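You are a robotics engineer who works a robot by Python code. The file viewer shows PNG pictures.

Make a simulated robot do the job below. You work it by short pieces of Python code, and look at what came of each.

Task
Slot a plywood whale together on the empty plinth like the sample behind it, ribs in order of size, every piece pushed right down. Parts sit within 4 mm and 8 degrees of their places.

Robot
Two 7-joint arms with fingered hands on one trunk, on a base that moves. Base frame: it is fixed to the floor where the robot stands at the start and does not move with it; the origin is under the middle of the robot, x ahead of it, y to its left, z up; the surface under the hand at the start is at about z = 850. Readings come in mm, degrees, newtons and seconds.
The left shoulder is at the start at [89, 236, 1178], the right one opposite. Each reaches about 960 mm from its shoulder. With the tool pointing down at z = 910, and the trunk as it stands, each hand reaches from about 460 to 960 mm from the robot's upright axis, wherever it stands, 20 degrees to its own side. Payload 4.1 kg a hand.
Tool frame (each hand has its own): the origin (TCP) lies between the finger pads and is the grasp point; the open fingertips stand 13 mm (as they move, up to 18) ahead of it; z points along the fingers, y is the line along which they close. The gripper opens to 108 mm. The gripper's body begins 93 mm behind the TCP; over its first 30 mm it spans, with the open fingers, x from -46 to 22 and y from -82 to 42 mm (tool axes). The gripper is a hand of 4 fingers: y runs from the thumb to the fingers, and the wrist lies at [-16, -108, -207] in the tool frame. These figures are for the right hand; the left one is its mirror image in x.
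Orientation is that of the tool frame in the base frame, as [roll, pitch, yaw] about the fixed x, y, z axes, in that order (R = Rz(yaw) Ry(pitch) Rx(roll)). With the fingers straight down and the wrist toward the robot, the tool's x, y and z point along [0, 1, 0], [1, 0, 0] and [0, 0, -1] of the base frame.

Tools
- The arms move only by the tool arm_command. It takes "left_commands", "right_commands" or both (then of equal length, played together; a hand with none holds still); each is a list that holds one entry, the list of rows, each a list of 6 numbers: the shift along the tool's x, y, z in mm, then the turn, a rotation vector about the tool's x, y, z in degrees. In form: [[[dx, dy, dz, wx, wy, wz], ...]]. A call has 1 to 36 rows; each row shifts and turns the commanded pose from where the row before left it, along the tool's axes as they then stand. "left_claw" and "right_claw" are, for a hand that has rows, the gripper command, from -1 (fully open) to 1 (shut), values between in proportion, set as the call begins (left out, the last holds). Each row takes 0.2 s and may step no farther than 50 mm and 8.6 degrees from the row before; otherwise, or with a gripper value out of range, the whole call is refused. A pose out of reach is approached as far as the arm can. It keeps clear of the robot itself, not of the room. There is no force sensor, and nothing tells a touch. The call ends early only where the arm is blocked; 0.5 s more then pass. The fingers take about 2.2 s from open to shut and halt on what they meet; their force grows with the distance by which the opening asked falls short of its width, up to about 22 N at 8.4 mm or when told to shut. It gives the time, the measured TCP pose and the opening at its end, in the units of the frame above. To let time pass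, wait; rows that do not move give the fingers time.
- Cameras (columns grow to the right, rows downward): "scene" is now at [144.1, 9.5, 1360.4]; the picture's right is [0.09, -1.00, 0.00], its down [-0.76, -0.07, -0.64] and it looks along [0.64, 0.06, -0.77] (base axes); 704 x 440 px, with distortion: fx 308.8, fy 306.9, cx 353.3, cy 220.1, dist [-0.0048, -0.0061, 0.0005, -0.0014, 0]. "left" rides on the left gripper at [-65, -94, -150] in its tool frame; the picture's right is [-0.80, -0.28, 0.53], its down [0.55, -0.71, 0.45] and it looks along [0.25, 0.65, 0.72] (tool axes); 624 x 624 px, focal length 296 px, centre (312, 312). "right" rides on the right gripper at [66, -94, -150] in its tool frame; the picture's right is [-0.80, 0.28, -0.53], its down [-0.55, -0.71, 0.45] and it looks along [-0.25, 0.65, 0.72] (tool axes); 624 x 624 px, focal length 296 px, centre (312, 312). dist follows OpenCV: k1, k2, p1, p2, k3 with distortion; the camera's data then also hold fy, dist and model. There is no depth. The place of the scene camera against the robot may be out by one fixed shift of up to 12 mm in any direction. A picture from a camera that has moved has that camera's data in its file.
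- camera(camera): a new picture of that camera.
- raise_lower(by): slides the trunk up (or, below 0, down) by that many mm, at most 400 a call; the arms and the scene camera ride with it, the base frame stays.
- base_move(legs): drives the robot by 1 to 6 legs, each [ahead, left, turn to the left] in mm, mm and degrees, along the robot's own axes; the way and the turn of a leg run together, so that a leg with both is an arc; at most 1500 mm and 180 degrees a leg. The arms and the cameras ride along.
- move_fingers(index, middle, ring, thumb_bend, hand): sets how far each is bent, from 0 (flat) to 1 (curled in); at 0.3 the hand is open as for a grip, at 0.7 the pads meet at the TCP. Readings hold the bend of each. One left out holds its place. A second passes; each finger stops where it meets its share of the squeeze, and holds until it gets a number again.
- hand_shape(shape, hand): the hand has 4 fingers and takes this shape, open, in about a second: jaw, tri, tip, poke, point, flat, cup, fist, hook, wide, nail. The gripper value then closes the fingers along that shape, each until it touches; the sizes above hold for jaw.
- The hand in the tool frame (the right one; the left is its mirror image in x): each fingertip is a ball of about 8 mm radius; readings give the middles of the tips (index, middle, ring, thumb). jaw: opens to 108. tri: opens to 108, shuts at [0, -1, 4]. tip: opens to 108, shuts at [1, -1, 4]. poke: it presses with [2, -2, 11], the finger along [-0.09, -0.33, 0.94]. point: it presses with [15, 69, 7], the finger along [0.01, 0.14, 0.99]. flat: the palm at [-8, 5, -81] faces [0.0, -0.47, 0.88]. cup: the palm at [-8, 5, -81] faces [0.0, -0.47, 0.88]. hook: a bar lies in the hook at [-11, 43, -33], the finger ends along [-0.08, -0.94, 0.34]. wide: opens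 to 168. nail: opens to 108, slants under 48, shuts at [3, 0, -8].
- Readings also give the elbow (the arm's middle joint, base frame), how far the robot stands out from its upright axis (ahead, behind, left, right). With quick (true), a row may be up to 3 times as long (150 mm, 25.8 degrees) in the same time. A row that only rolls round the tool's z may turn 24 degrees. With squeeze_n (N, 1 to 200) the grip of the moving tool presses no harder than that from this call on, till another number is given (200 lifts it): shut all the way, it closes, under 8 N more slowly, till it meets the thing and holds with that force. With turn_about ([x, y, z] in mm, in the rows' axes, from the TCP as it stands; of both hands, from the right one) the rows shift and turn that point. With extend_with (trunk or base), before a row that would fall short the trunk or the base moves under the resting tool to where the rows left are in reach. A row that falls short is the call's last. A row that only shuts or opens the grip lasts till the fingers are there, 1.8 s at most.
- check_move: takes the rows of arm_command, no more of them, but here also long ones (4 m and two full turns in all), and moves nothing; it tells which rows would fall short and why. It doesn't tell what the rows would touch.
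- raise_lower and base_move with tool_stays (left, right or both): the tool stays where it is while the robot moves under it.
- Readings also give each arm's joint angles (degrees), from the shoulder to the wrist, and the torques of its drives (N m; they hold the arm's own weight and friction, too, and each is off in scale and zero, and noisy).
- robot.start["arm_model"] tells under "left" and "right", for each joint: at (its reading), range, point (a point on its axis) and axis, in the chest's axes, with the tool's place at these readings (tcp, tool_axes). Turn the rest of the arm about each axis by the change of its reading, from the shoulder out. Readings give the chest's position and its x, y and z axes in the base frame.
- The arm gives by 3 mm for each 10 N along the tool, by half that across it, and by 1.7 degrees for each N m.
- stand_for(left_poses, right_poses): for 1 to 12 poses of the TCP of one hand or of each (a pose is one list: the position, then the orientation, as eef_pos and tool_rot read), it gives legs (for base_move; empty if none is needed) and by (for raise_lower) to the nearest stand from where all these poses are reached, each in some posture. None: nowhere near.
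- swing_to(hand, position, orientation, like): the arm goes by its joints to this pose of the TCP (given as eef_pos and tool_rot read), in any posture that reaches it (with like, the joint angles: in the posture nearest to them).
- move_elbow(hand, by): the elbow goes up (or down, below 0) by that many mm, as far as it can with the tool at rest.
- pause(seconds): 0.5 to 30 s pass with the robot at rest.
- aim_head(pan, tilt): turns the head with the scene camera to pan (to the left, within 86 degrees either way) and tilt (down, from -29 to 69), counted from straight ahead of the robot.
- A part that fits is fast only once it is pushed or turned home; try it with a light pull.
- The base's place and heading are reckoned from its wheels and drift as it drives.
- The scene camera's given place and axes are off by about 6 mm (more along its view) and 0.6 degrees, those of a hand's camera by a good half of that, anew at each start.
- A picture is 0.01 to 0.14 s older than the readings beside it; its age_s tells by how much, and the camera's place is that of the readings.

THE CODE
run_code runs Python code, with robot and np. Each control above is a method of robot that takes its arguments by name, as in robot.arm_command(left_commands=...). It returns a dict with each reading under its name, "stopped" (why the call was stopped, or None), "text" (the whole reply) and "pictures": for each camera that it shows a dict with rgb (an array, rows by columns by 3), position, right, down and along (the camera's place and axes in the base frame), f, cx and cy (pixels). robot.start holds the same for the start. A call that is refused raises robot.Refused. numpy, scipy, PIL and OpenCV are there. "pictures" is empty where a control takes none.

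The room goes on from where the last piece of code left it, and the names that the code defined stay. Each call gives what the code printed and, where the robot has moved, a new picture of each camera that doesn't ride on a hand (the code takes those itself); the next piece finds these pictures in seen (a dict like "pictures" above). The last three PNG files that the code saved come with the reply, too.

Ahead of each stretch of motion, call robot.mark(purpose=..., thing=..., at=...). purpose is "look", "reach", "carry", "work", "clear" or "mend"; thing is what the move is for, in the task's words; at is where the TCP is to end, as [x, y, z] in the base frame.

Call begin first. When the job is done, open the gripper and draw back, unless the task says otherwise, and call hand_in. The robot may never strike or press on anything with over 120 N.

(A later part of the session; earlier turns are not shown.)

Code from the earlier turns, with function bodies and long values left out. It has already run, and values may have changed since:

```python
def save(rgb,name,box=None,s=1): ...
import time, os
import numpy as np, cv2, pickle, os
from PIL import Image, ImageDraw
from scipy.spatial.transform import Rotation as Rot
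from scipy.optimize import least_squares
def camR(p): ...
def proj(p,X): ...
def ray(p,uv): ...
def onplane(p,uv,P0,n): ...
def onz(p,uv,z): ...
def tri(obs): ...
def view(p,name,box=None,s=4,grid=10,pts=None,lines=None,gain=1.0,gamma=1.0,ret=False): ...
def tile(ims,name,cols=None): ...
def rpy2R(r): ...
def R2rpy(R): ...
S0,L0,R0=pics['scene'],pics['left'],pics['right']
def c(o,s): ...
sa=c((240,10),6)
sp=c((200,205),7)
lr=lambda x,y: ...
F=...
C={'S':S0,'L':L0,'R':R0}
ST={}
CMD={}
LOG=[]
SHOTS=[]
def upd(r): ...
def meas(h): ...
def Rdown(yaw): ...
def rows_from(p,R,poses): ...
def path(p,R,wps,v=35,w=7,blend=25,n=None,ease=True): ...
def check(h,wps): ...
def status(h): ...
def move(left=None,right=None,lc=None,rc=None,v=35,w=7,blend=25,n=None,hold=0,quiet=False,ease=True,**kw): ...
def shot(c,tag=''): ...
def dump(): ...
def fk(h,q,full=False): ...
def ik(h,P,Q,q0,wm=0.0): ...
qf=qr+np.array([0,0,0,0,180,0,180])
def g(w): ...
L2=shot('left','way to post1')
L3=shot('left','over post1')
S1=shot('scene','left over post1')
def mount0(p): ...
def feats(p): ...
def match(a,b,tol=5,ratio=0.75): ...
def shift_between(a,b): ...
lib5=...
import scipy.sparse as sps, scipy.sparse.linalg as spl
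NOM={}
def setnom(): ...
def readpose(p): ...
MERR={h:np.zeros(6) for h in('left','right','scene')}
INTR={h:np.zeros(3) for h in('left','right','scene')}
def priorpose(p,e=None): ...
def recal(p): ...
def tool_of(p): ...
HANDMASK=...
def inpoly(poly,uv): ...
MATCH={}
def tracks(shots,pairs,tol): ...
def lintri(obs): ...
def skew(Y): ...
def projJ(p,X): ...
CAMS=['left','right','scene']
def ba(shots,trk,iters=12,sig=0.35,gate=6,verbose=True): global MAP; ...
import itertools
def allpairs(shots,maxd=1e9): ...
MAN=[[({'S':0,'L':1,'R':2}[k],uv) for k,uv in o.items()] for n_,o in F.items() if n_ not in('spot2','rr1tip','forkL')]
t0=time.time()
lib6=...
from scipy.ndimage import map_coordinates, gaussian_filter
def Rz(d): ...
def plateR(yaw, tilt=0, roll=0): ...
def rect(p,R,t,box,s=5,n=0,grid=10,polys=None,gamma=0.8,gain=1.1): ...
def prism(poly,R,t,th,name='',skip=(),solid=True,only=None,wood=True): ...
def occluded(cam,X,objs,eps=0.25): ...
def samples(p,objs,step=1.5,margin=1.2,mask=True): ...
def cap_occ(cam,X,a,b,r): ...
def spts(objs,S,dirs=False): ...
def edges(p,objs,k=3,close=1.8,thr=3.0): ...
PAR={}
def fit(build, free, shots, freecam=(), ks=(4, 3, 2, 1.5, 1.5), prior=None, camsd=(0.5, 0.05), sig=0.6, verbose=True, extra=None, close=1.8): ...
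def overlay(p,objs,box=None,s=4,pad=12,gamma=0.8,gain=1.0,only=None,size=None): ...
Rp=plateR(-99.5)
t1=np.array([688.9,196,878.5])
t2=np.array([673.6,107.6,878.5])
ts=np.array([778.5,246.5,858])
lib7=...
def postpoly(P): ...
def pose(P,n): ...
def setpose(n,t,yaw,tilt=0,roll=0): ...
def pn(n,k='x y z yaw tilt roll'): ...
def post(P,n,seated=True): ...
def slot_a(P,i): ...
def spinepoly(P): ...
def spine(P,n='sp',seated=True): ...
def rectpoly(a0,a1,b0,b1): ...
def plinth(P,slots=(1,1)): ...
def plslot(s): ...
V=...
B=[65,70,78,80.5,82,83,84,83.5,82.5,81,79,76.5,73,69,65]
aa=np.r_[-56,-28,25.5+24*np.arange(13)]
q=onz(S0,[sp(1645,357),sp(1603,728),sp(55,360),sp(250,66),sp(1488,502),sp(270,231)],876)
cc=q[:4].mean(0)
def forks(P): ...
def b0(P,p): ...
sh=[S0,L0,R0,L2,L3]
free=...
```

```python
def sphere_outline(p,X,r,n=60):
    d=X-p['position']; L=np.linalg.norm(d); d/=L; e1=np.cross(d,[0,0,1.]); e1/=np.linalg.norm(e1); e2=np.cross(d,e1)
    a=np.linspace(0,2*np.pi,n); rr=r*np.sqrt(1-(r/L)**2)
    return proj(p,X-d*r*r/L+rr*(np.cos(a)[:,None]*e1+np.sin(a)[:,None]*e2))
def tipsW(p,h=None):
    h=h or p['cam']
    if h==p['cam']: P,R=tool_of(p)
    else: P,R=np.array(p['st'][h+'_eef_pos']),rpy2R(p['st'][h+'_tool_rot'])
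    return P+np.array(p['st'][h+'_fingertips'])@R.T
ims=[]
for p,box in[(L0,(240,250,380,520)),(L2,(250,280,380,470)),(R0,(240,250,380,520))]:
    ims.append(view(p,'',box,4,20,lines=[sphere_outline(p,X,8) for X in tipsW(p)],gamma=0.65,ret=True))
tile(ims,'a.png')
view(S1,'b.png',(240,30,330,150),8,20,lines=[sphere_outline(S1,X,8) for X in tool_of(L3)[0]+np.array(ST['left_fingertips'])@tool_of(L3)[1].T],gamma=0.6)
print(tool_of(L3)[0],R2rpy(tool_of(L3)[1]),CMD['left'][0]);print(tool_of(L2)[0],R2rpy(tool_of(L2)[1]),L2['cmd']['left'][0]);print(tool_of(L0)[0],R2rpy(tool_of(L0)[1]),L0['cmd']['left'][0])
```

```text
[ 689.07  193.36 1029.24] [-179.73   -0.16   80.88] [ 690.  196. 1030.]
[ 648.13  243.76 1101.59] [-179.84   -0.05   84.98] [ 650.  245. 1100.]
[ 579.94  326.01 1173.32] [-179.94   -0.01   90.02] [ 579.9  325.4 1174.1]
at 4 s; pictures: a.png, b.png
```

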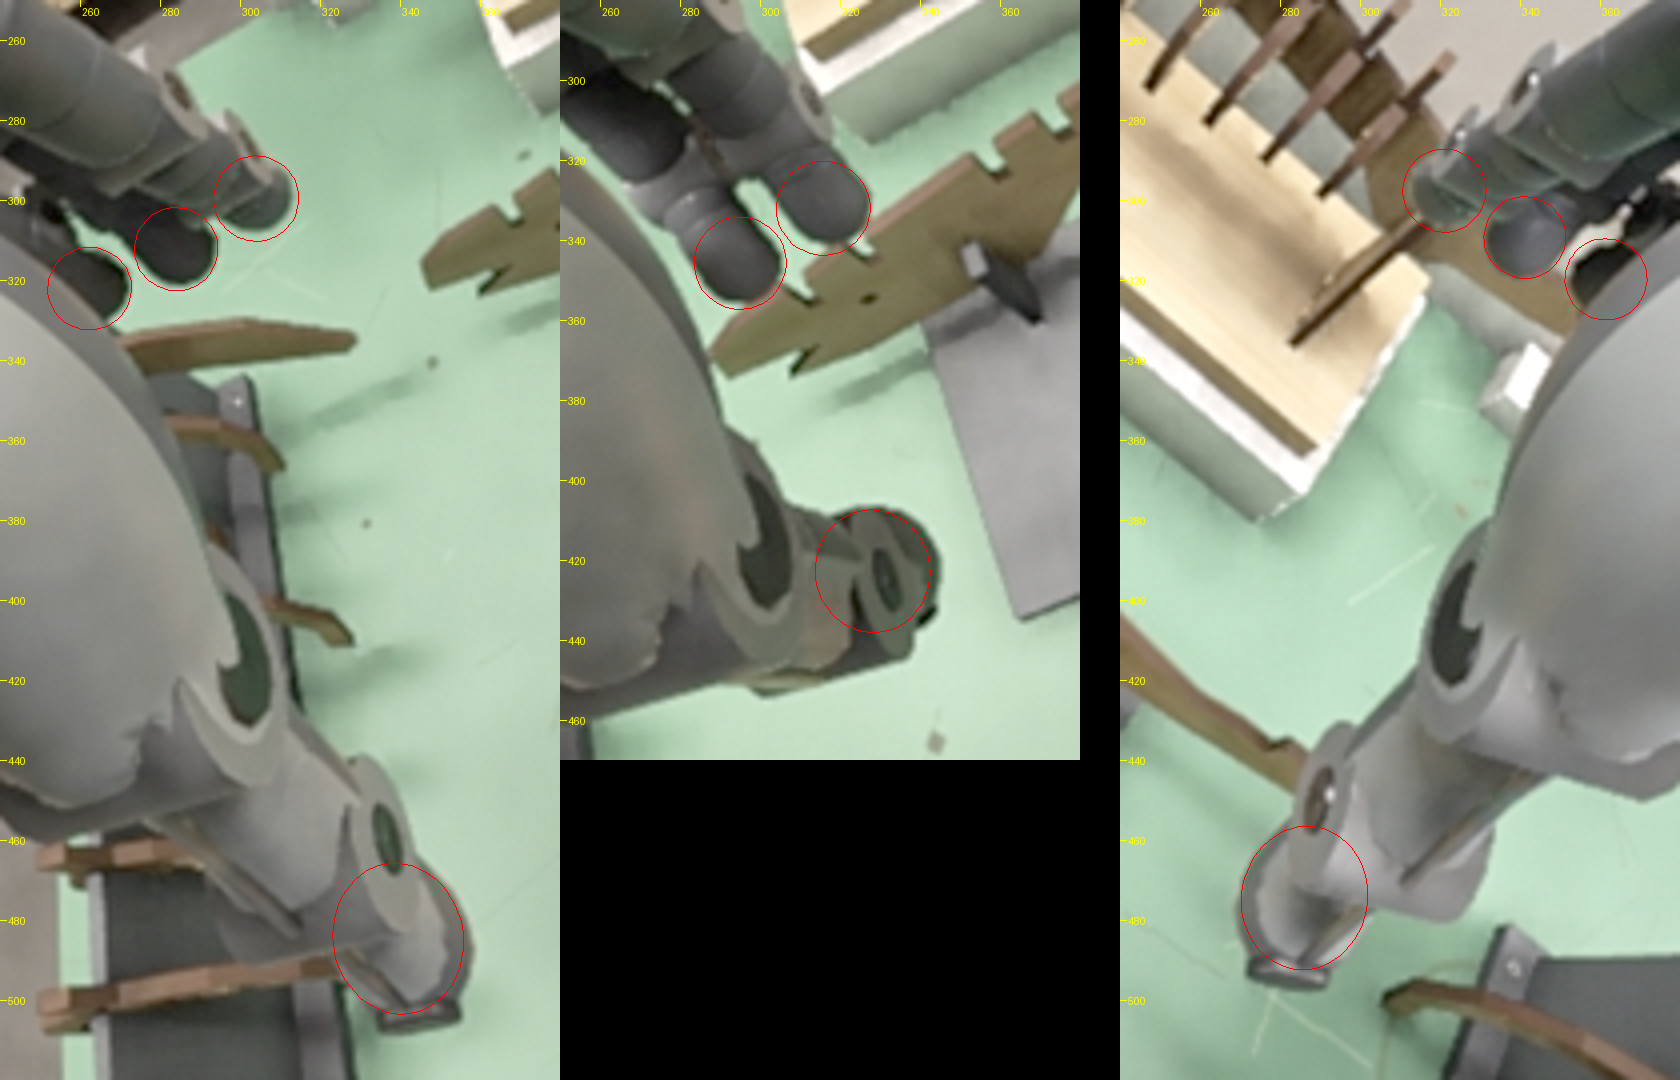

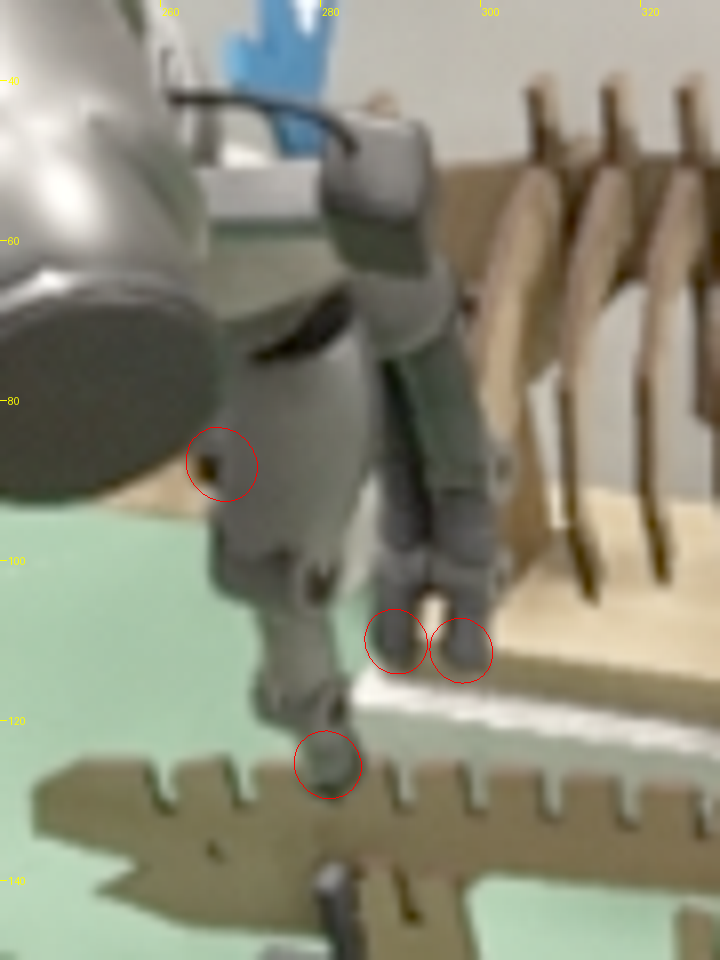

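```python
YAW=-9.55
U=Rz(YAW)@[1,0,0]; Vv=Rz(YAW)@[0,1,0]; Z=np.array([0,0,1.])
def localize(p,refs=None,nref=5,verbose=True):
    # pose of a new picture against the mapped points of nearby pictures
    X,T=MAP; look={}
    for j,t in enumerate(T):
        for i,uv in t: look[(i,)+tuple(np.round(uv,2))]=j
    ids=sorted({i for t in T for i,_ in t})
    cand=[SHOTS[i] for i in ids if SHOTS[i]['cam']!='scene' or p['cam']=='scene']
    cand.sort(key=lambda q:np.linalg.norm(q['position']-p['position'])+3*np.degrees(Rot.from_matrix(q['R'].T@p['R']).magnitude()))
    kp,de=feats(p); obs={}
    hm=inpoly(HANDMASK[p['cam']],kp) if p['cam']!='scene' else np.zeros(len(kp),bool)
    for q in cand[:nref]:
        kq,dq=feats(q); jj=np.array([look.get((q['id'],)+tuple(k.round(2)),-1) for k in kq]); m=np.where(jj>=0)[0]
        if not len(m): continue
        uv=proj(p,X[jj[m]]); D=np.sqrt(np.maximum(2-2*dq[m]@de.T,0)); D[np.linalg.norm(uv[:,None]-kp[None],axis=2)>5]=2; D[:,hm]=2
        b=D.argmin(1)
        for a,bb in enumerate(b):
            d=D[a,bb]
            if d<0.4 and d<obs.get(jj[m[a]],(9,))[0]: obs[jj[m[a]]]=(d,kp[bb])
    j=np.array(list(obs)); uv0=np.array([obs[k][1] for k in j]); w0=np.array([1 if len(T[k])>2 else 0.5 for k in j]); t0,R0_=priorpose(p)
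    p['position'],p['R']=t0.copy(),R0_.copy()
    for it in range(10):
        uv,JX,Jc,_=projJ(p,X[j]); r=uv-uv0; e=np.linalg.norm(r,axis=1); c_=max(0.5,3*0.6**it); W=w0/(1+(e/c_)**2)/0.5**2
        J=Jc.reshape(-1,6); W2=np.repeat(W,2); s=np.r_[[1/0.6**2]*3,[1/np.radians(0.07)**2]*3]
        H=J.T@(J*W2[:,None])+np.diag(s); gq=J.T@(r.ravel()*W2)+s*np.r_[p['position']-t0,Rot.from_matrix(R0_.T@p['R']).as_rotvec()]
        d=-np.linalg.solve(H,gq); p['position']=p['position']+d[:3]; p['R']=p['R']@Rot.from_rotvec(d[3:]).as_matrix()
    p['ba']=True
    if verbose: print('loc',p['id'],p['cam'],'n',len(j),'inl',(e<0.7).sum(),'med %.2f'%np.median(e),p['position']-t0,Rot.from_matrix(p['R']@R0_.T).as_rotvec(degrees=True),'sd',np.sqrt(np.diag(np.linalg.inv(H)))[:3])
def terr(p):
    P,R=tool_of(p); q,Q=p['cmd'][p['cam']]
    return P-q,Rot.from_matrix(R@Q.T).as_rotvec(degrees=True)
def comp(P,R,e): return (np.asarray(P,float)-e[0],Rot.from_rotvec(-np.asarray(e[1]),degrees=True).as_matrix()@R)
e=terr(L3); print(e)
G=np.array([PAR['p1x'],PAR['p1y'],935.])-0.5*Vv
move(left=[comp(G,Rdown(90+YAW),e)],v=30)
L4=shot('left','at post1 open'); localize(L4); print(terr(L4),tool_of(L4)[0]-G)
overlay(L4,b0(PAR,L4),(240,260,480,480),4).save('a.png')
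```

```text
(array([-0.93, -2.64, -0.76]), array([ 0.2 ,  0.24, -0.12]))
left t=5.8 pos [689.7 195.  935.8] rot [179.8   0.2  80.5] err [-0.04 -3.4   0.04] [-0.03  0.08 -0.07] w=43.0
loc 8 left n 135 inl 34 med 1.59 [0.38 0.58 0.88] [-0.01  0.01 -0.  ] sd [0.13 0.16 0.15]
(array([-0.33, -2.11,  1.03]), array([-0.07,  0.02, -0.08])) [0.61 0.53 1.79]
at 6 s; pictures: scene, a.png
```

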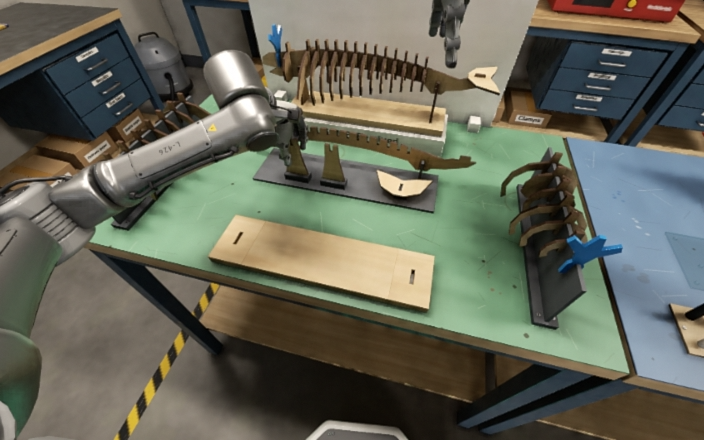

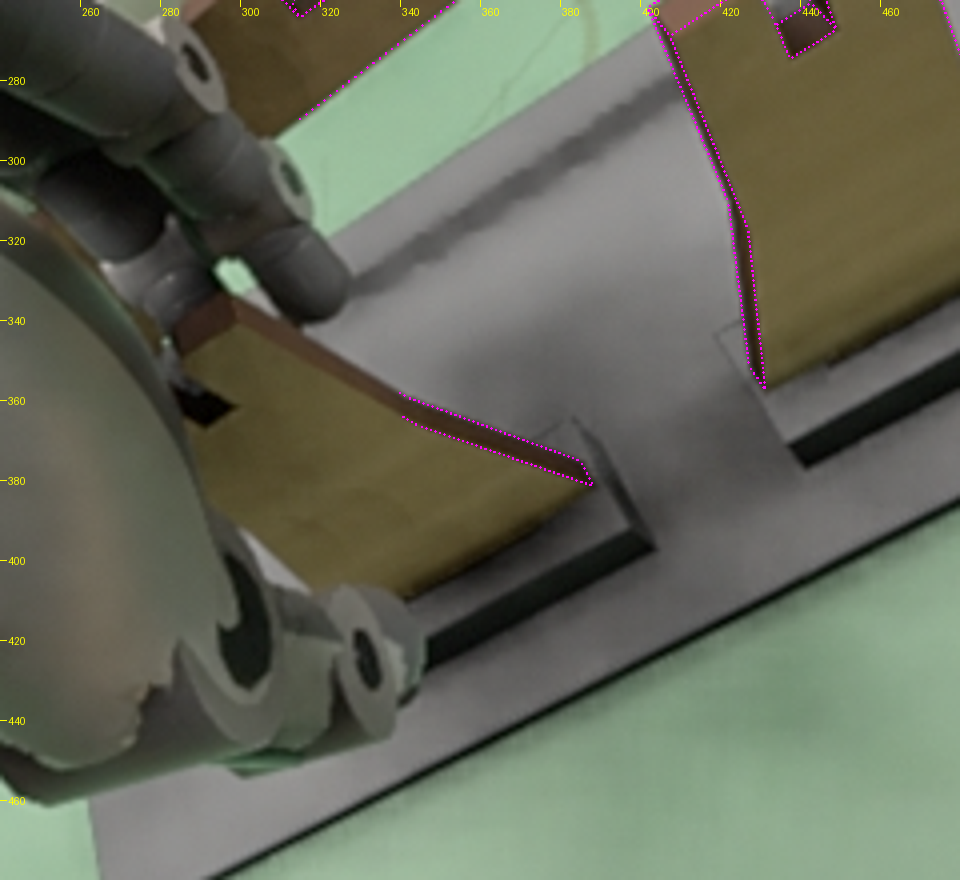

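```python
def grip(h,val,rows=1,**kw):
    r=upd(robot.arm_command(**{h+'_commands':[[[0.]*6]*rows],h+'_claw':float(val)},**kw)); LOG.append((dict(ST),dict(CMD)))
    print(status(h),ST[h+'_fingertips'],r['stopped'] or '')
grip('left',1)
L5=shot('left','post1 gripped'); localize(L5); print(terr(L5))
HANDMASK_closed=None
L5['mask']=[]
overlay(L5,b0(PAR,L5),(240,260,480,480),4).save('a.png')
```

```text
left t=8.3 pos [690.1 195.3 935.6] rot [179.8   0.2  80.5] err [ 0.36 -3.1  -0.16] [-0.03  0.08 -0.07] w=0.1 [[-9.1, 5.3, 4.8], [7.2, 6.1, 4.4], [27.4, -6.1, -65.7], [-1.0, -11.6, 3.1]] 
loc 9 left n 134 inl 33 med 1.43 [0.23 0.21 0.97] [-0.01 -0.02 -0.01] sd [0.13 0.17 0.15]
(array([ 0.01, -2.19,  1.  ]), array([-0.08, -0.05, -0.08]))
at 8 s; pictures: scene, a.png
```

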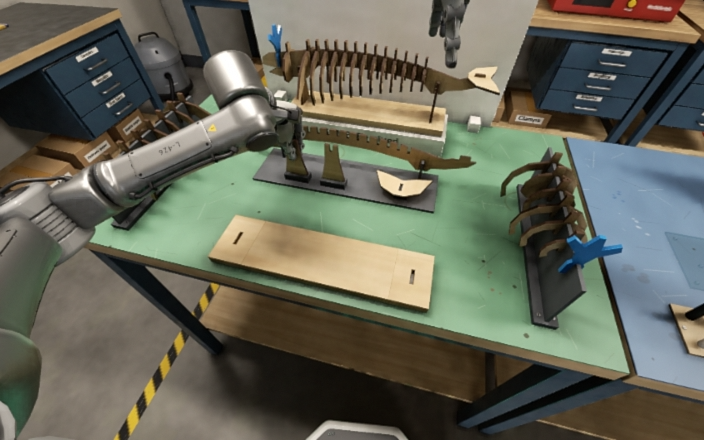

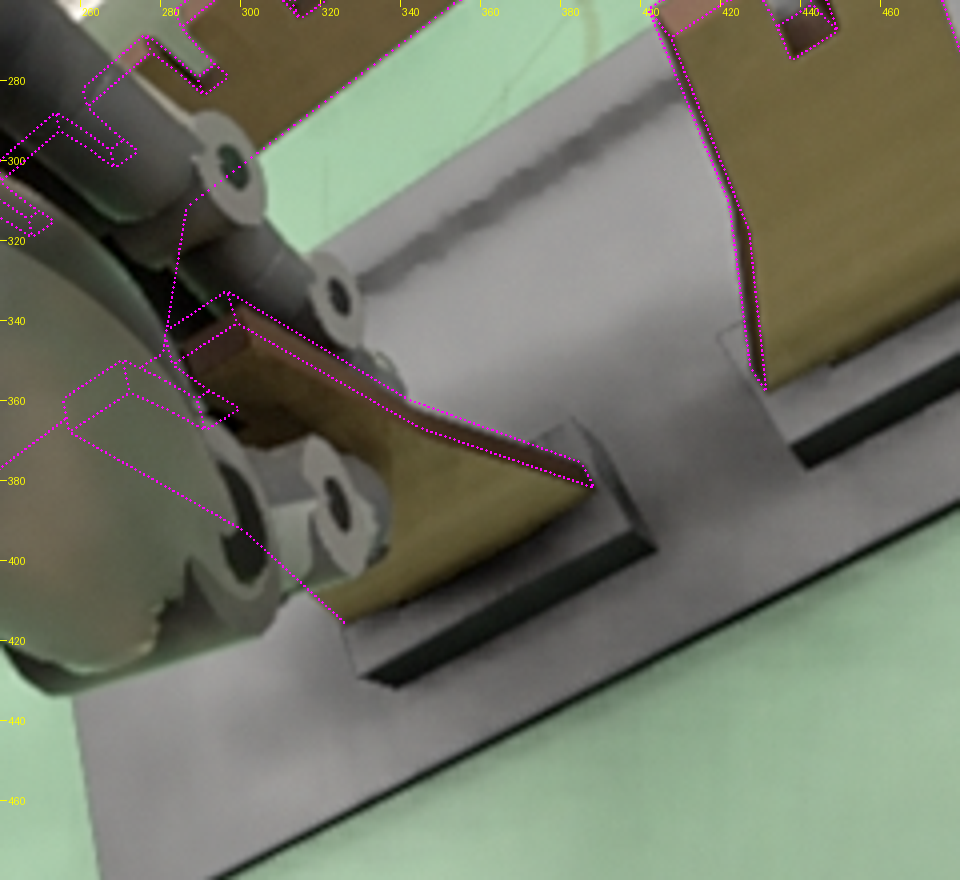

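```python
def Rt(yaw,ty=0,tx=0): return Rdown(yaw)@Rot.from_rotvec([tx,ty,0],degrees=True).as_matrix()
pc=np.array([PAR['plx'],PAR['ply'],0])
def slotW(a,z): return pc-Vv*(a-173.5)+Z*z
qr=np.array(ST['right_joint angles'])
for yaw in(180+YAW,YAW):
  for ty in(-30,-20,-10,0,10,20,30):
    s=''
    for a in(313,170,25,-56):
        q,e=ik('right',slotW(a,1050),Rt(yaw,ty),qr); s+=' | %s %.0f'%(q.round(0).astype(int),e)
    print(round(yaw),ty,s)
print('flipped')
for back in(0,60):
  for ty in(-20,0,20):
    s=''
    for P_,yaw in[(slotW(313,1030),170.45),(slotW(-56,1080),170.45),([652,-337,990],79),([415,-290,1030],79),([415,-290,1100],79),(slotW(300,1000),80.45)]:
        q,e=ik('right',np.array(P_)+[back,0,0],Rt(yaw,ty),qf); s+=' | %s %.0f'%(q.round(0).astype(int),e)
    print(back,ty,s)
```

```text
170 -30  | [ 126   57 -104  138 -120   38 -140] 0 | [ 130   34 -102  120 -117   38 -133] 0 | [ 133   15 -102   94 -101   33 -144] 0 | [ 128    5  -97   76  -94   38 -158] 0
170 -20  | [ 142   51 -128  131 -108   12 -144] 0 | [ 131   36 -108  114  -98   25 -148] 0 | [ 120   19  -93   90  -92   39 -160] 0 | [ 115    7  -86   72  -91   45 -170] 0
170 -10  | [  98   63  -80  127  -90   46 -172] 10 | [ 103   40  -81  109  -91   47 -167] 0 | [ 105   19  -78   85  -90   51 -171] 0 | [ 108    8  -78   71  -90   50 -172] 11
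170 0  | [  74   53  -50  122  -90   70 -172] 24 | [  87   36  -64  105  -90   61 -172] 6 | [  97   18  -70   83  -90   57 -172] 12 | [ 101    7  -71   69  -90   54 -172] 25
170 10  | [  61   40  -32  116  -90   88 -172] 31 | [  77   31  -52  101  -90   72 -172] 17 | [  89   15  -61   80  -90   63 -172] 24 | [  94    6  -64   67  -90   59 -172] 37
170 20  | [  54   28  -20  110  -90  102 -172] 31 | [  69   25  -42   96  -90   81 -172] 23 | [  82   12  -53   77  -90   70 -172] 33 | [  88    4  -56   64  -90   64 -172] 46
170 30  | [  50   19  -12  103  -90  112 -172] 26 | [  63   18  -33   91  -90   90 -172] 25 | [  76    8  -45   73  -90   76 -172] 38 | [  83    1  -49   61  -90   69 -172] 53
-10 -30  | [ 124   26 -123   86  -36  101  -36] 0 | [ 125    4 -128   58  -23  110  -42] 0 | [ 126  -15 -147   31    1  115  -48] 44 | [ 122  -20 -147   19    4  115  -43] 88
-10 -20  | [ 126   28 -120   91  -41   97  -27] 0 | [ 128    6 -124   64  -29  104  -34] 0 | [ 128  -17 -147   28   -4  115  -44] 29 | [ 124  -22 -147   15   -2  115  -39] 75
-10 -10  | [ 127   28 -117   96  -47   94  -17] 0 | [ 130    7 -120   69  -35  100  -25] 0 | [ 129  -20 -147   25   -8  115  -39] 15 | [ 126  -23 -145   16   -8  113  -36] 64
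-10 0  | [ 129   28 -114  100  -52   92   -7] 0 | [ 132    7 -117   73  -41   96  -15] 0 | [ 130  -23 -147   23  -13  115  -35] 2 | [ 127  -23 -128   17  -29  111  -29] 56
-10 10  | [ 131   26 -113  104  -58   90    4] 0 | [ 134    6 -115   77  -47   94   -6] 0 | [ 130  -20 -125   28  -38  112  -22] 0 | [ 127  -23 -112   19  -50  111  -22] 50
-10 20  | [ 133   24 -112  108  -63   89   14] 0 | [ 136    5 -113   81  -52   93    4] 0 | [ 133  -19 -119   35  -46  108  -13] 0 | [ 127  -23 -101   23  -66  110  -14] 46
-10 30  | [ 135   20 -112  110  -67   89   25] 0 | [ 138    3 -112   83  -58   92   13] 0 | [ 135  -20 -116   39  -53  106   -4] 0 | [127 -23 -95  28 -78 110  -7] 45
flipped
0 -20  | [  48   19  -26  144   60 -115    5] 29 | [106   7 -75  95  65 -61  32] 0 | [ 87  72 -93 120  52 -81  79] 0 | [  71   72  -55  144   77 -115   88] 81 | [  83   77  -52  144   91 -115   87] 67 | [ 127   27 -107  138   85  -82  134] 0
0 0  | [ 57  44 -36 141  83 -84  18] 0 | [101   7 -67  86  84 -60  22] 0 | [ 65  77 -66 120  54 -71  76] 0 | [  36   64   -9  144   75 -115   75] 79 | [  48   73   -7  144   90 -115   81] 64 | [  85   35  -73  144   64 -115  130] 16
0 20  | [ 62  51 -42 130 104 -72  14] 0 | [ 96   4 -58  74 100 -64  12] 0 | [ 40  75 -36 119  59 -62  71] 0 | [-66 109  63 144  73 -44  83] 54 | [-66 107  82 144  89 -57  79] 42 | [  59   32  -55  144   42 -115  113] 46
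60 -20  | [ 57  42 -41 142  62 -86  10] 0 | [104   7 -74  85  69 -58  21] 0 | [ 85  65 -90 107  53 -79  72] 0 | [  66   70  -54  144   64 -115   84] 36 | [  77   74  -52  144   77 -115   84] 27 | [ 122   30 -108  130   81  -84  124] 0
60 0  | [ 65  50 -45 131  86 -73  10] 0 | [101   5 -66  73  90 -60   9] 0 | [ 68  71 -67 108  55 -70  70] 0 | [  37   60  -15  144   60 -115   73] 36 | [  49   68  -14  144   75 -115   79] 25 | [107  43 -98 140  62 -86 132] 0
60 20  | [ 66  49 -45 118 107 -73   5] 0 | [ 99   0 -57  54 106 -68  -2] 0 | [ 49  70 -43 107  61 -61  66] 0 | [  25   43    9  144   60 -115   64] 31 | [ 27  85  -1 144  80 -80  81] 22 | [  56   35  -55  144   35 -111  110] 0
at 8 s; pictures: none, as the robot has not moved
```

```python
for ty in(-15,-20,-25):
    print(ty,check('right',[([673,108,1030],Rt(80.45,ty)),([673,108,935],Rt(80.45,ty)),([673,108,1000],Rt(80.45,ty)),([431,-68,980],Rt(170.45,ty)),([431,-68,932],Rt(170.45,ty))]).split('\n')[0])
sl=plslot(-1); print(sl,plslot(1))
robot.mark(purpose='carry',thing='left post',at=[float(sl[0]),float(sl[1]),932])
p,R=CMD['left']
move(left=[(p+[0,0,45],R),(np.array([590,240,1000.]),Rdown(38))],v=30,blend=15)
L6=shot('left','post1 midway'); localize(L6); print(terr(L6),ST['left_fingertips'])
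view(L6,'a.png',None,1.8,50)
```

```text
-15 right hand would fall short: row 1, 2, 3, 4 (row 1: the arm would meet the other arm; short by 28.0 mm and 2.0 degrees; another posture of the arm reaches the last pose; with extend_with the robot looks for a place from which the rows are in reach)
-20 right hand would fall short: row 1, 2, 3, 4 (row 1: the arm would meet the other arm; short by 38.0 mm and 4.0 degrees; another posture of the arm reaches the last pose; with extend_with the robot looks for a place from which the rows are in reach)
-25 right hand would fall short: row 1, 2, 3, 4 (row 1: the arm would meet the other arm; short by 47.0 mm and 5.0 degrees; another posture of the arm reaches the last pose; with extend_with the robot looks for a place from which the rows are in reach)
[489.31 276.74 874.19] [431.36 -67.8  874.19]
left t=10.6 pos [590.5 239.9 998.5] rot [179.8   0.   38.2] err [ 0.5 -0.1 -1.5] [-0.16 -0.12  0.2 ] w=0.1
loc 10 left n 121 inl 25 med 1.54 [ 0.68 -0.32  0.29] [ 0.02 -0.03 -0.04] sd [0.26 0.32 0.31]
(array([ 0.68, -0.87, -0.63]), array([-0.11, -0.06,  0.18])) [[-6.3, 5.8, 5.0], [7.9, 4.5, 4.8], [26.8, -5.6, -70.9], [-1.0, -11.6, 3.1]]
at 11 s; pictures: scene, a.png
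```

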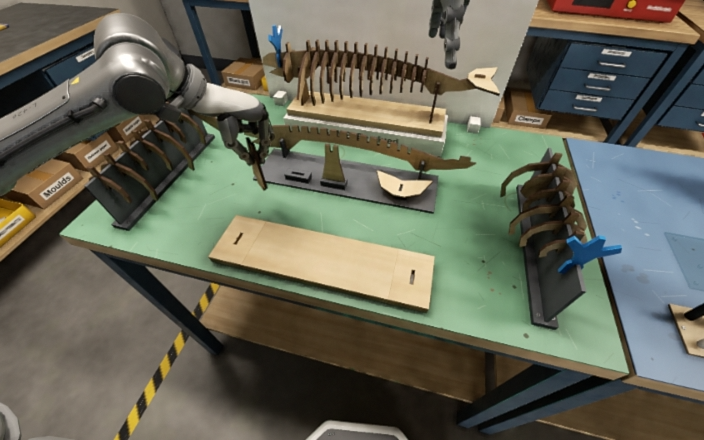

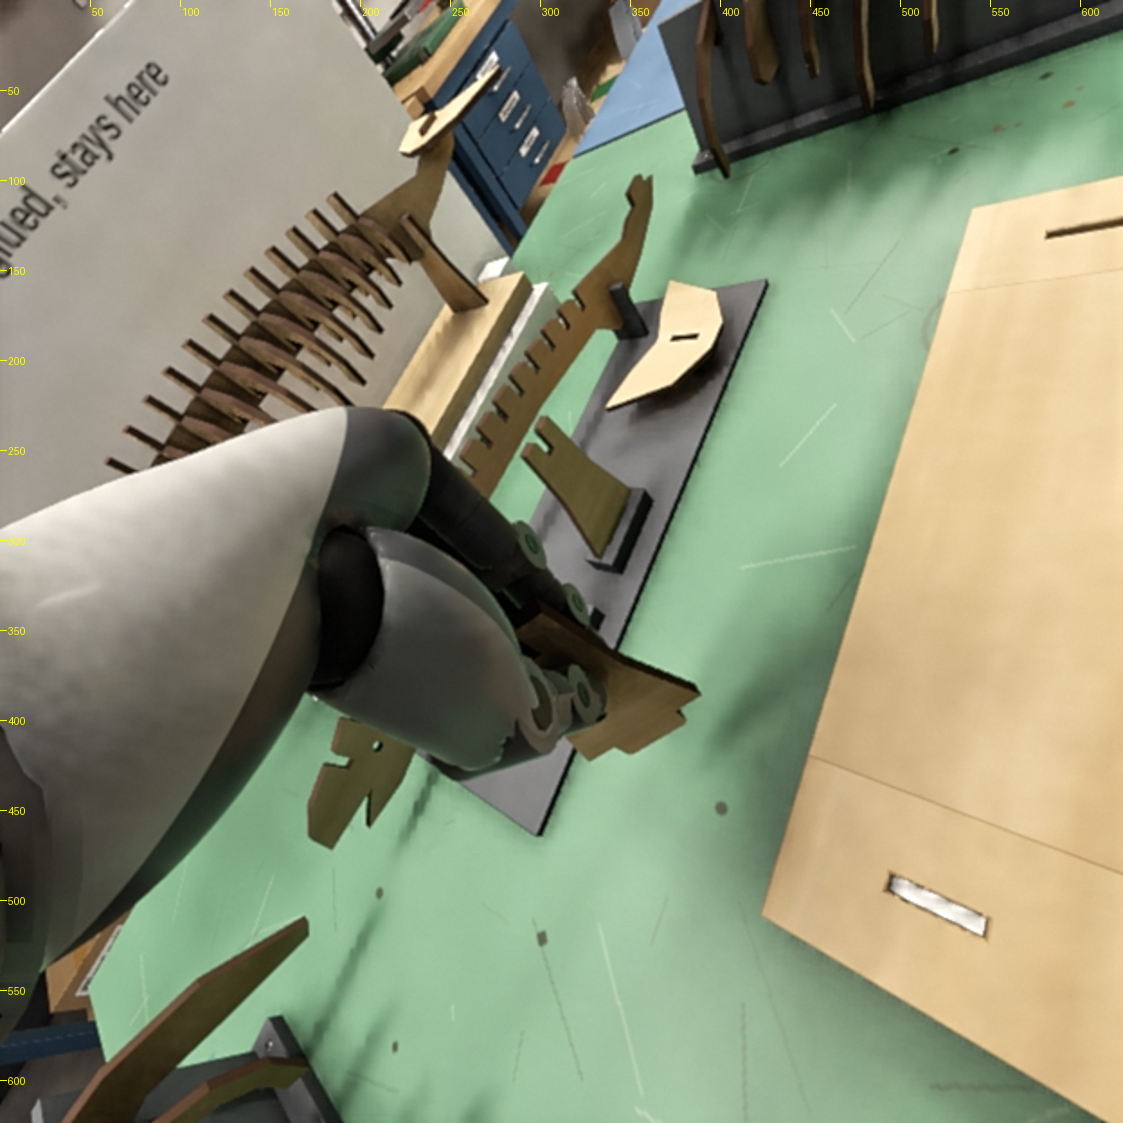

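```python
lib8 = r'''
THUMB={'left':np.array([(0,283),(188,220),(237,222),(245,262),(264,306),(285,343),(296,367),(317,363),(336,374),(342,392),(336,404),(312,416),(306,423),(254,438),(232,427),(175,394),(160,402),(25,550),(0,577)],float)}
THUMB['right']=THUMB['left']*[-1,1]+[624,0]+[0,-2]
OPENM={'left':np.array([(0,283),(188,220),(237,222),(296,262),(322,295),(332,335),(300,362),(300,395),(340,400),(350,425),(362,490),(355,512),(290,495),(240,465),(160,402),(25,550),(0,577)],float)}
OPENM['right']=OPENM['left']*[-1,1]+[624,0]
def armcaps(p,h):
    st=p['st']; old=dict(ST); ST.update(st); P_,Q_,pts=fk(h,st[h+'_joint angles'],True); ST.update(old)
    P=np.array(st[h+'_eef_pos']); R=rpy2R(st[h+'_tool_rot']); s=1 if h=='right' else -1; W=lambda *x:P+R@np.array(x,float)
    c_=[(pts[1],pts[3],75),(pts[3],pts[5],70),(pts[5],pts[6],65),(pts[6],W(-12*s,-50,-130),55),(W(-12*s,-50,-130),W(-12*s,5,-85),42),(W(66*s,-94,-165),W(20*s,-94,-170),25)]
    for k,t in enumerate(st[h+'_fingertips']):
        t=np.array(t,float)
        if k<3: m=np.array([t[0],t[1]+20,t[2]-42]) if t[2]>-30 else np.array([t[0],35,-50.]); c_+=[(W(*t),W(*m),11),(W(*m),W(t[0],22,-88),13)]
        else: m=t+[-3*s,-22,-38]; c_+=[(W(*t),W(*m),13),(W(*m),W(-5*s,-45,-90),22)]
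    return c_
def setmask(p):
    h=p['cam']; p['caps']=[]
    for a in('left','right'):
        if a!=h: p['caps']+=armcaps(p,a)
    if h=='scene': p['mask']=[]; return
    tips=np.array(p['st'][h+'_fingertips'],float)
    if tips[3][1]>-16: p['mask']=[THUMB[h]]
    elif tips[3][1]>-36:
        f=(-11.6-tips[3][1])/19.4; M=THUMB[h].copy(); M[6:16]+=f*np.array([[0,20],[5,36],[5,32],[5,32],[4,42],[3,40],[-5,34],[-2,24],[0,14],[0,2]])*([1,1] if h=='left' else [-1,1]); p['mask']=[M]
    else: p['mask']=[OPENM[h]]
    P,R=tool_of(p); W=lambda x:P+R@np.array(x,float)
    for t in tips[:3]:
        if t[2]>-30:
            m1=t+[0,7,-19]; m2=t+[0,17,-43]; p['caps']+=[(W(t+[0,2,0]),W(m1),9),(W(m1),W(m2),12.5),(W(m2),W([t[0],22,-88]),15)]
def boxobj(P,n,name,only='front',solid=True):
    R=Rz(P[n+'yaw']); t=np.array([P[n+'x'],P[n+'y'],P[n+'z']-P[n+'_h']/2])
    return prism(rectpoly(-P[n+'_l'],P[n+'_l'],-P[n+'_w'],P[n+'_w']),R,t,P[n+'_h'],name,only=only,solid=solid)
WORLD={}
def build(P,p):
    o=[]
    for k,(fn,arg) in p['world'].items():
        x=globals()[fn](P,*arg); o+=x if isinstance(x,list) else [x]
    return o
def forksn(P):
    R,t=pose(P,'sp'); return [prism(rectpoly(-15,15,0,57),plateR(P['spyaw']+90),t+R[:,0]*a,8,'fork',only='none') for a in(P['s_p1'],P['s_p2'])]
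_shot=shot if '_shot' not in globals() else _shot
def shot(c,tag=''):
    p=_shot(c,tag); p['world']=dict(WORLD); setmask(p); return p
def gba(shots,free,trk=None,ks=(2.5,2,1.5,1.5),prior=None,sig=0.4,esig=0.9,gate=2.5,verbose=1,fixmount=False,extra=None):
    global MAP
    prior=prior or {}; P0=dict(PAR); P=PAR
    idx={p['id']:k for k,p in enumerate(shots)}; T=[];X=[]
    for t in trk or []:
        t=[o for o in t if o[0] in idx]
        if len(t)<2: continue
        x,w=lintri(t)
        if w<1e-4 or min((x-SHOTS[i]['position'])@SHOTS[i]['R'][:,2] for i,_ in t)<120: continue
        if max(np.linalg.norm(proj(SHOTS[i],x)[0]-uv) for i,uv in t)>gate: continue
        T.append(t);X.append(x)
    X=np.array(X).reshape(-1,3); ns=len(shots); nf=len(free); f0=6*ns+27; n0=f0+nf; N=n0+3*len(X)
    O={p['id']:([],[]) for p in shots}
    for j,t in enumerate(T):
        for i,uv in t: O[i][0].append(j);O[i][1].append(uv)
    class Rec(dict):
        def __getitem__(s,k): s.used.add(k); return dict.__getitem__(s,k)
    dep={}
    for p in shots:
        for key,(fn,arg) in p['world'].items():
            if (fn,arg) not in dep: q=Rec(P); q.used=set(); globals()[fn](q,*arg); dep[fn,arg]=q.used
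    def verts(Q,fa):
        x=globals()[fa[0]](Q,*fa[1]); return np.concatenate([o['V'] for o in (x if isinstance(x,list) else [x])])
    for ik_,k in enumerate(ks):
      M={p['id']:edges(p,build(P,p),k) if p['world'] else None for p in shots}
      for it in range(2):
        V0={fa:verts(P,fa) for fa in dep}; dV={}
        for fa,used in dep.items():
            dV[fa]=[]
            for i,f in enumerate(free):
                if f in used: Q=dict(P); Q[f]+=0.01; dV[fa].append((i,(verts(Q,fa)-V0[fa])/0.01))
        rows=[];cols=[];vals=[];res=[];r0=0;allr={}; Hd=np.zeros((n0,n0)); gd=np.zeros(n0); stat={}
        def add(J,c_,r0):
            n,m=J.shape; rows.append(np.repeat(np.arange(n)+r0,m)); cols.append(np.broadcast_to(c_,(n,m)).ravel()); vals.append(J.ravel())
        for kk,p in enumerate(shots):
            ci=CAMS.index(p['cam']); j=np.array(O[p['id']][0],int)
            if len(j):
                uv,JX,Jc,Ji=projJ(p,X[j]); r=uv-np.array(O[p['id']][1]); e=np.linalg.norm(r,axis=1); allr[p['id']]=e
                w=np.sqrt(1/(1+(e/(0.35*k))**2))/sig; W=w[:,None,None]
                add((Jc*W).reshape(-1,6),np.arange(6)+6*kk,r0); add((Ji*W).reshape(-1,3),np.arange(3)+6*ns+18+3*ci,r0)
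                add((JX*W).reshape(-1,3),np.repeat(n0+3*j[:,None]+np.arange(3),2,0),r0)
                res.append((r*w[:,None]).ravel()); r0+=2*len(j)
            m=M[p['id']]
            if m is not None and len(m[0]):
                S,uv,Nn,w=m; objs=build(P,p); Xe=spts(objs,S); q,JX,Jc,Ji=projJ(p,Xe); r=((q-uv)*Nn).sum(1); JXn=np.einsum('ni,nij->nj',Nn,JX)
                off=np.cumsum([0]+[len(o['V']) for o in objs]); ko=S[:,0].astype(int); ia=off[ko]+S[:,1].astype(int); ib=off[ko]+S[:,2].astype(int)
                J=np.zeros((len(r),9+nf)); J[:,:6]=np.einsum('ni,nij->nj',Nn,Jc); J[:,6:9]=np.einsum('ni,nij->nj',Nn,Ji); o0=0
                for fa in p['world'].values():
                    n_=len(V0[fa]); sel=np.where((ia>=o0)&(ia<o0+n_))[0]
                    if len(sel):
                        for i,d in dV[fa]: J[sel,9+i]=((d[ia[sel]-o0]*(1-S[sel,3:4])+d[ib[sel]-o0]*S[sel,3:4])*JXn[sel]).sum(1)
                    o0+=n_
                W=w/(1+(r/(0.25*k))**2)/esig**2; c_=np.r_[np.arange(6)+6*kk,np.arange(3)+6*ns+18+3*ci,f0+np.arange(nf)]
                Hd[np.ix_(c_,c_)]+=J.T@(J*W[:,None]); gd[c_]+=J.T@(r*W); stat[p['id']]=(len(r),round(float(np.median(np.abs(r))),2))
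            t,R=priorpose(p); s=np.r_[[1/0.6]*3,[1/np.radians(0.07)]*3]
            r=np.r_[R.T@(p['position']-t),Rot.from_matrix(R.T@p['R']).as_rotvec()]
            J=np.eye(6); J[:3,:3]=R.T
            add(J*s[:,None],np.arange(6)+6*kk,r0); add(-np.diag(s),np.arange(6)+6*ns+6*ci,r0); res.append(r*s); r0+=6
        for ci,h in enumerate(CAMS):
            s=np.r_[[1/(9 if h=='scene' else 2.5)]*3,[1/np.radians(0.5 if h=='scene' else 0.3)]*3]
            add(np.diag(s*(1e3 if fixmount else 1)),np.arange(6)+6*ns+6*ci,r0); res.append(MERR[h]*s*(0 if fixmount else 1)); r0+=6
            s=np.array([1/0.2,1/0.2,1/0.2]) if h!='scene' else np.array([1/1.,1/1.,1/1.])
            add(np.diag(s*(1e3 if fixmount else 1)),np.arange(3)+6*ns+18+3*ci,r0); res.append(INTR[h]*s*(0 if fixmount else 1)); r0+=3
        for i,f in enumerate(free):
            mu,sd=prior.get(f,(P0[f],3)); Hd[f0+i,f0+i]+=1/sd**2; gd[f0+i]+=(P[f]-mu)/sd**2
        if extra is not None:
            r=np.asarray(extra(P)); J=np.zeros((len(r),nf))
            for i,f in enumerate(free): Q=dict(P); Q[f]+=0.01; J[:,i]=(np.asarray(extra(Q))-r)/0.01
            Hd[f0:,f0:]+=J.T@J; gd[f0:]+=J.T@r
        J=sps.csr_matrix((np.concatenate(vals),(np.concatenate(rows),np.concatenate(cols))),shape=(r0,N)); r=np.concatenate(res)
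        H=(J.T@J).tocsr(); gq=J.T@r; A=H[:n0,:n0].toarray()+Hd; gq[:n0]+=gd
        if len(X):
            B=H[:n0,n0:]; D=sps.bsr_matrix(H[n0:,n0:]+1e-7*sps.eye(N-n0),blocksize=(3,3)); D.sort_indices()
            Di=sps.bsr_matrix((np.linalg.inv(D.data),D.indices,D.indptr),shape=D.shape).tocsr()
            Sm=A-(B@Di@B.T).toarray(); dc=-np.linalg.solve(Sm,gq[:n0]-B@(Di@gq[n0:])); X=X+(-Di@(gq[n0:]+B.T@dc)).reshape(-1,3)
        else: Sm=A; dc=-np.linalg.solve(A,gq)
        for ci,h in enumerate(CAMS): MERR[h]=MERR[h]+dc[6*ns+6*ci:][:6]; INTR[h]=INTR[h]+dc[6*ns+18+3*ci:][:3]
        for i,f in enumerate(free): P[f]+=dc[f0+i]
        for kk,p in enumerate(shots):
            p['position']=p['position']+dc[6*kk:6*kk+3]; p['R']=p['R']@Rot.from_rotvec(dc[6*kk+3:6*kk+6]).as_matrix(); p['ba']=True
        for p in SHOTS: recal(p)
    sd=np.sqrt(np.diag(np.linalg.inv(Sm)))
    if len(X): MAP=(X,T)
    if verbose:
        if not fixmount:
            print('points',len(X))
            for ci,h in enumerate(CAMS): print(h,MERR[h][:3],np.degrees(MERR[h][3:]),'sd',sd[6*ns+6*ci:][:3],np.degrees(sd[6*ns+6*ci+3:][:3]),INTR[h])
        print(' '.join('%s=%.2f(%.2f)'%(f,P[f],sd[f0+i]) for i,f in enumerate(free) if not f.startswith(('sv','s_b','s_sl'))))
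        if verbose>1:
          for p in shots:
            t,R=priorpose(p); e=allr.get(p['id'],np.zeros(1)); print(p['id'],p['cam'],len(e),'%.2f'%np.median(e),stat.get(p['id']),p['position']-t,Rot.from_matrix(p['R']@R.T).as_rotvec(degrees=True))
def pose_from(n,R,t):
    a=R[:,0]; b=R[:,1]; nn=R[:,2]; yaw=np.degrees(np.arctan2(nn[0],-nn[1]))
    r=least_squares(lambda x:Rot.from_matrix(plateR(*x).T@R).as_rotvec(degrees=True),[yaw,0,0]).x
    setpose(n,t,*map(float,r))
def inhand(n,p):
    P,R=tool_of(p); Ro,t=pose(PAR,n); return R.T@Ro,R.T@(t-P)
def fromhand(n,p,ih):
    P,R=tool_of(p); pose_from(n,R@ih[0],P+R@ih[1])
'''
open('lib8.py','w').write(lib8); exec(lib8)
S2=shot('scene','post1 midway')
PAR.update(trx=703.,try_=0); PAR.pop('try_')
cen=(np.array([681.2,307.8])+np.array([607.8,-121.7]))/2+U[:2]*58
PAR.update({'trx':cen[0],'try':cen[1],'trz':858.,'tryaw':-99.55,'tr_l':217.9,'tr_w':58,'tr_h':5})
q=onz(S0,[sa(203,830),sa(1190,995),sa(80,1012),sa(1163,1210)],858); print(q,(q-q[2])@U)
PAR['tr_w']=((q[0]-q[2])@U+(q[1]-q[3])@U)/4; cen=q.mean(0); PAR['trx'],PAR['try']=cen[:2]
W0={'plinth':('plinth',()),'tray':('boxobj',('tr','tray')),'spine':('spine',('sp',)),'forks':('forksn',()),'p1':('post',('p1',)),'p2':('post',('p2',))}
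for p in SHOTS:
    p['world']=dict(W0); p.pop('mask',None); setmask(p)
del L5['world']['p1']
ih=inhand('p1',L5); fromhand('h10',L6,ih)
for p in(L6,S2): p['world']['p1']=('post',('h10',False))
WORLD.update(W0); del WORLD['p1']
use=[p for p in SHOTS if p['id'] not in(3,6)]
TR=tracks(use,allpairs(use,420),2.5)+MAN
SPV=[f'sv{i}{c_}' for i in range(25) for c_ in 'ab' if i not in(15,)]+[f's_b{i}' for i in range(15)]
SHAPE='pl_l pl_w pl_s pl_sw pl_sl th po_w0 po_w1 po_h1 po_w2 po_h po_sm po_sb po_sd po_tw po_tt po_td s_a0 s_a1 s_pitch s_m s_w s_d tr_l tr_w'.split()
STAT=pn('p1','x y z yaw tilt')+pn('p2','x y z yaw tilt')+pn('pl','x y z yaw')+pn('sp','x y z yaw tilt')+pn('tr','x y z yaw')
fit(build,pn('h10'),[L6,S2],ks=(5,4,3,2))
t0=time.time(); gba(use,STAT+SHAPE+SPV+pn('h10'),TR,verbose=2); print(time.time()-t0)
print(inhand('h10',L6))
tile([overlay(L6,build(PAR,L6),(280,320,400,440),7),overlay(S2,build(PAR,S2),(225,115,305,205),9.3)],'a.png')
```

```text
[[ 803.05  288.3   858.  ]
 [ 728.5  -142.7   858.  ]
 [ 680.59  307.84  858.  ]
 [ 608.47 -122.35  858.  ]] [124.01 122.     0.     0.25]
h10x=588.60(0.16) h10y=243.82(0.08) h10z=940.22(0.31) h10yaw=-139.28(0.22) h10tilt=-2.09(0.10) h10roll=-1.23(0.09)
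  n,med {10: (1430, 0.33), 11: (680, 0.17)}
points 1463
left [-1.7  -0.58  2.91] [-0.18  0.   -0.22] sd [0.8  0.8  0.93] [0.1  0.08 0.1 ] [ 0.21 -0.13  0.06]
right [ 0.57  0.38 -1.81] [-0.23 -0.36  0.09] sd [1.16 1.03 1.15] [0.11 0.11 0.12] [-0.07  0.02  0.06]
scene [-4.78 -5.01 -8.95] [ 0.05 -0.03  0.36] sd [1.78 1.37 2.11] [0.14 0.12 0.11] [-0.03 -0.11 -0.42]
p1x=688.72(0.75) p1y=197.00(0.70) p1z=877.67(1.13) p1yaw=-99.69(0.43) p1tilt=0.12(0.17) p2x=673.70(0.77) p2y=108.58(0.70) p2z=877.51(1.10) p2yaw=-100.06(0.24) p2tilt=0.04(0.14) plx=459.74(0.79) ply=105.15(0.80) plz=873.36(1.07) plyaw=-99.68(0.14) spx=778.36(0.81) spy=247.09(0.78) spz=858.18(1.12) spyaw=-99.69(0.14) sptilt=0.15(0.19) trx=705.22(0.80) try=82.88(0.75) trz=858.43(1.07) tryaw=-99.69(0.14) pl_l=209.84(0.37) pl_w=55.06(0.10) pl_s=174.58(0.31) pl_sw=2.93(0.07) pl_sl=15.54(0.17) th=5.57(0.04) po_w0=27.65(0.12) po_w1=16.85(0.09) po_h1=51.56(0.83) po_w2=13.90(0.05) po_h=97.43(0.57) po_sm=3.45(0.12) po_sb=3.08(0.07) po_sd=15.91(0.15) po_tw=14.98(0.59) po_tt=0.45(0.97) po_td=15.89(0.57) s_a0=-56.43(0.44) s_a1=-28.49(0.59) s_pitch=23.92(0.04) s_m=3.37(0.07) s_w=3.09(0.04) s_d=15.84(0.08) tr_l=220.08(0.37) tr_w=62.30(0.12) h10x=588.60(0.77) h10y=244.64(0.68) h10z=941.20(1.17) h10yaw=-139.41(0.35) h10tilt=-1.80(0.25) h10roll=-1.42(0.18)
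0 scene 36 0.19 (661, 0.11) [ 0.02 -0.05  0.1 ] [ 0.01  0.   -0.  ]
1 left 779 0.24 (1081, 0.11) [ 0.21  0.14 -0.46] [-0.01 -0.02  0.02]
2 right 232 0.18 (797, 0.16) [-0.07 -0.01  0.08] [ 0.01  0.02 -0.  ]
4 left 928 0.20 (1209, 0.11) [-0.46 -0.39 -0.12] [ 0.01 -0.01 -0.02]
5 left 699 0.20 (1161, 0.12) [ 0.09 -0.08 -0.46] [ 0.01 -0.01  0.01]
7 scene 1 0.00 (665, 0.1) [ 0.05  0.   -0.09] [-0.    0.   -0.01]
8 left 272 0.16 (1587, 0.12) [0.1  0.33 0.4 ] [-0.01  0.02  0.01]
9 left 292 0.17 (1466, 0.13) [-0.13  0.06  0.41] [ 0.01 -0.02  0.01]
10 left 258 0.21 (1435, 0.16) [ 0.27 -0.23  0.17] [ 0.02  0.04 -0.02]
11 scene 1 0.00 (679, 0.12) [-0.08  0.07  0.03] [-0.01 -0.01  0.01]
5.079235792160034
(array([[-1.  , -0.02, -0.04],
       [ 0.04,  0.03, -1.  ],
       [ 0.03, -1.  , -0.03]]), array([ 2.21, -5.24, 57.9 ]))
at 11 s; pictures: a.png
```

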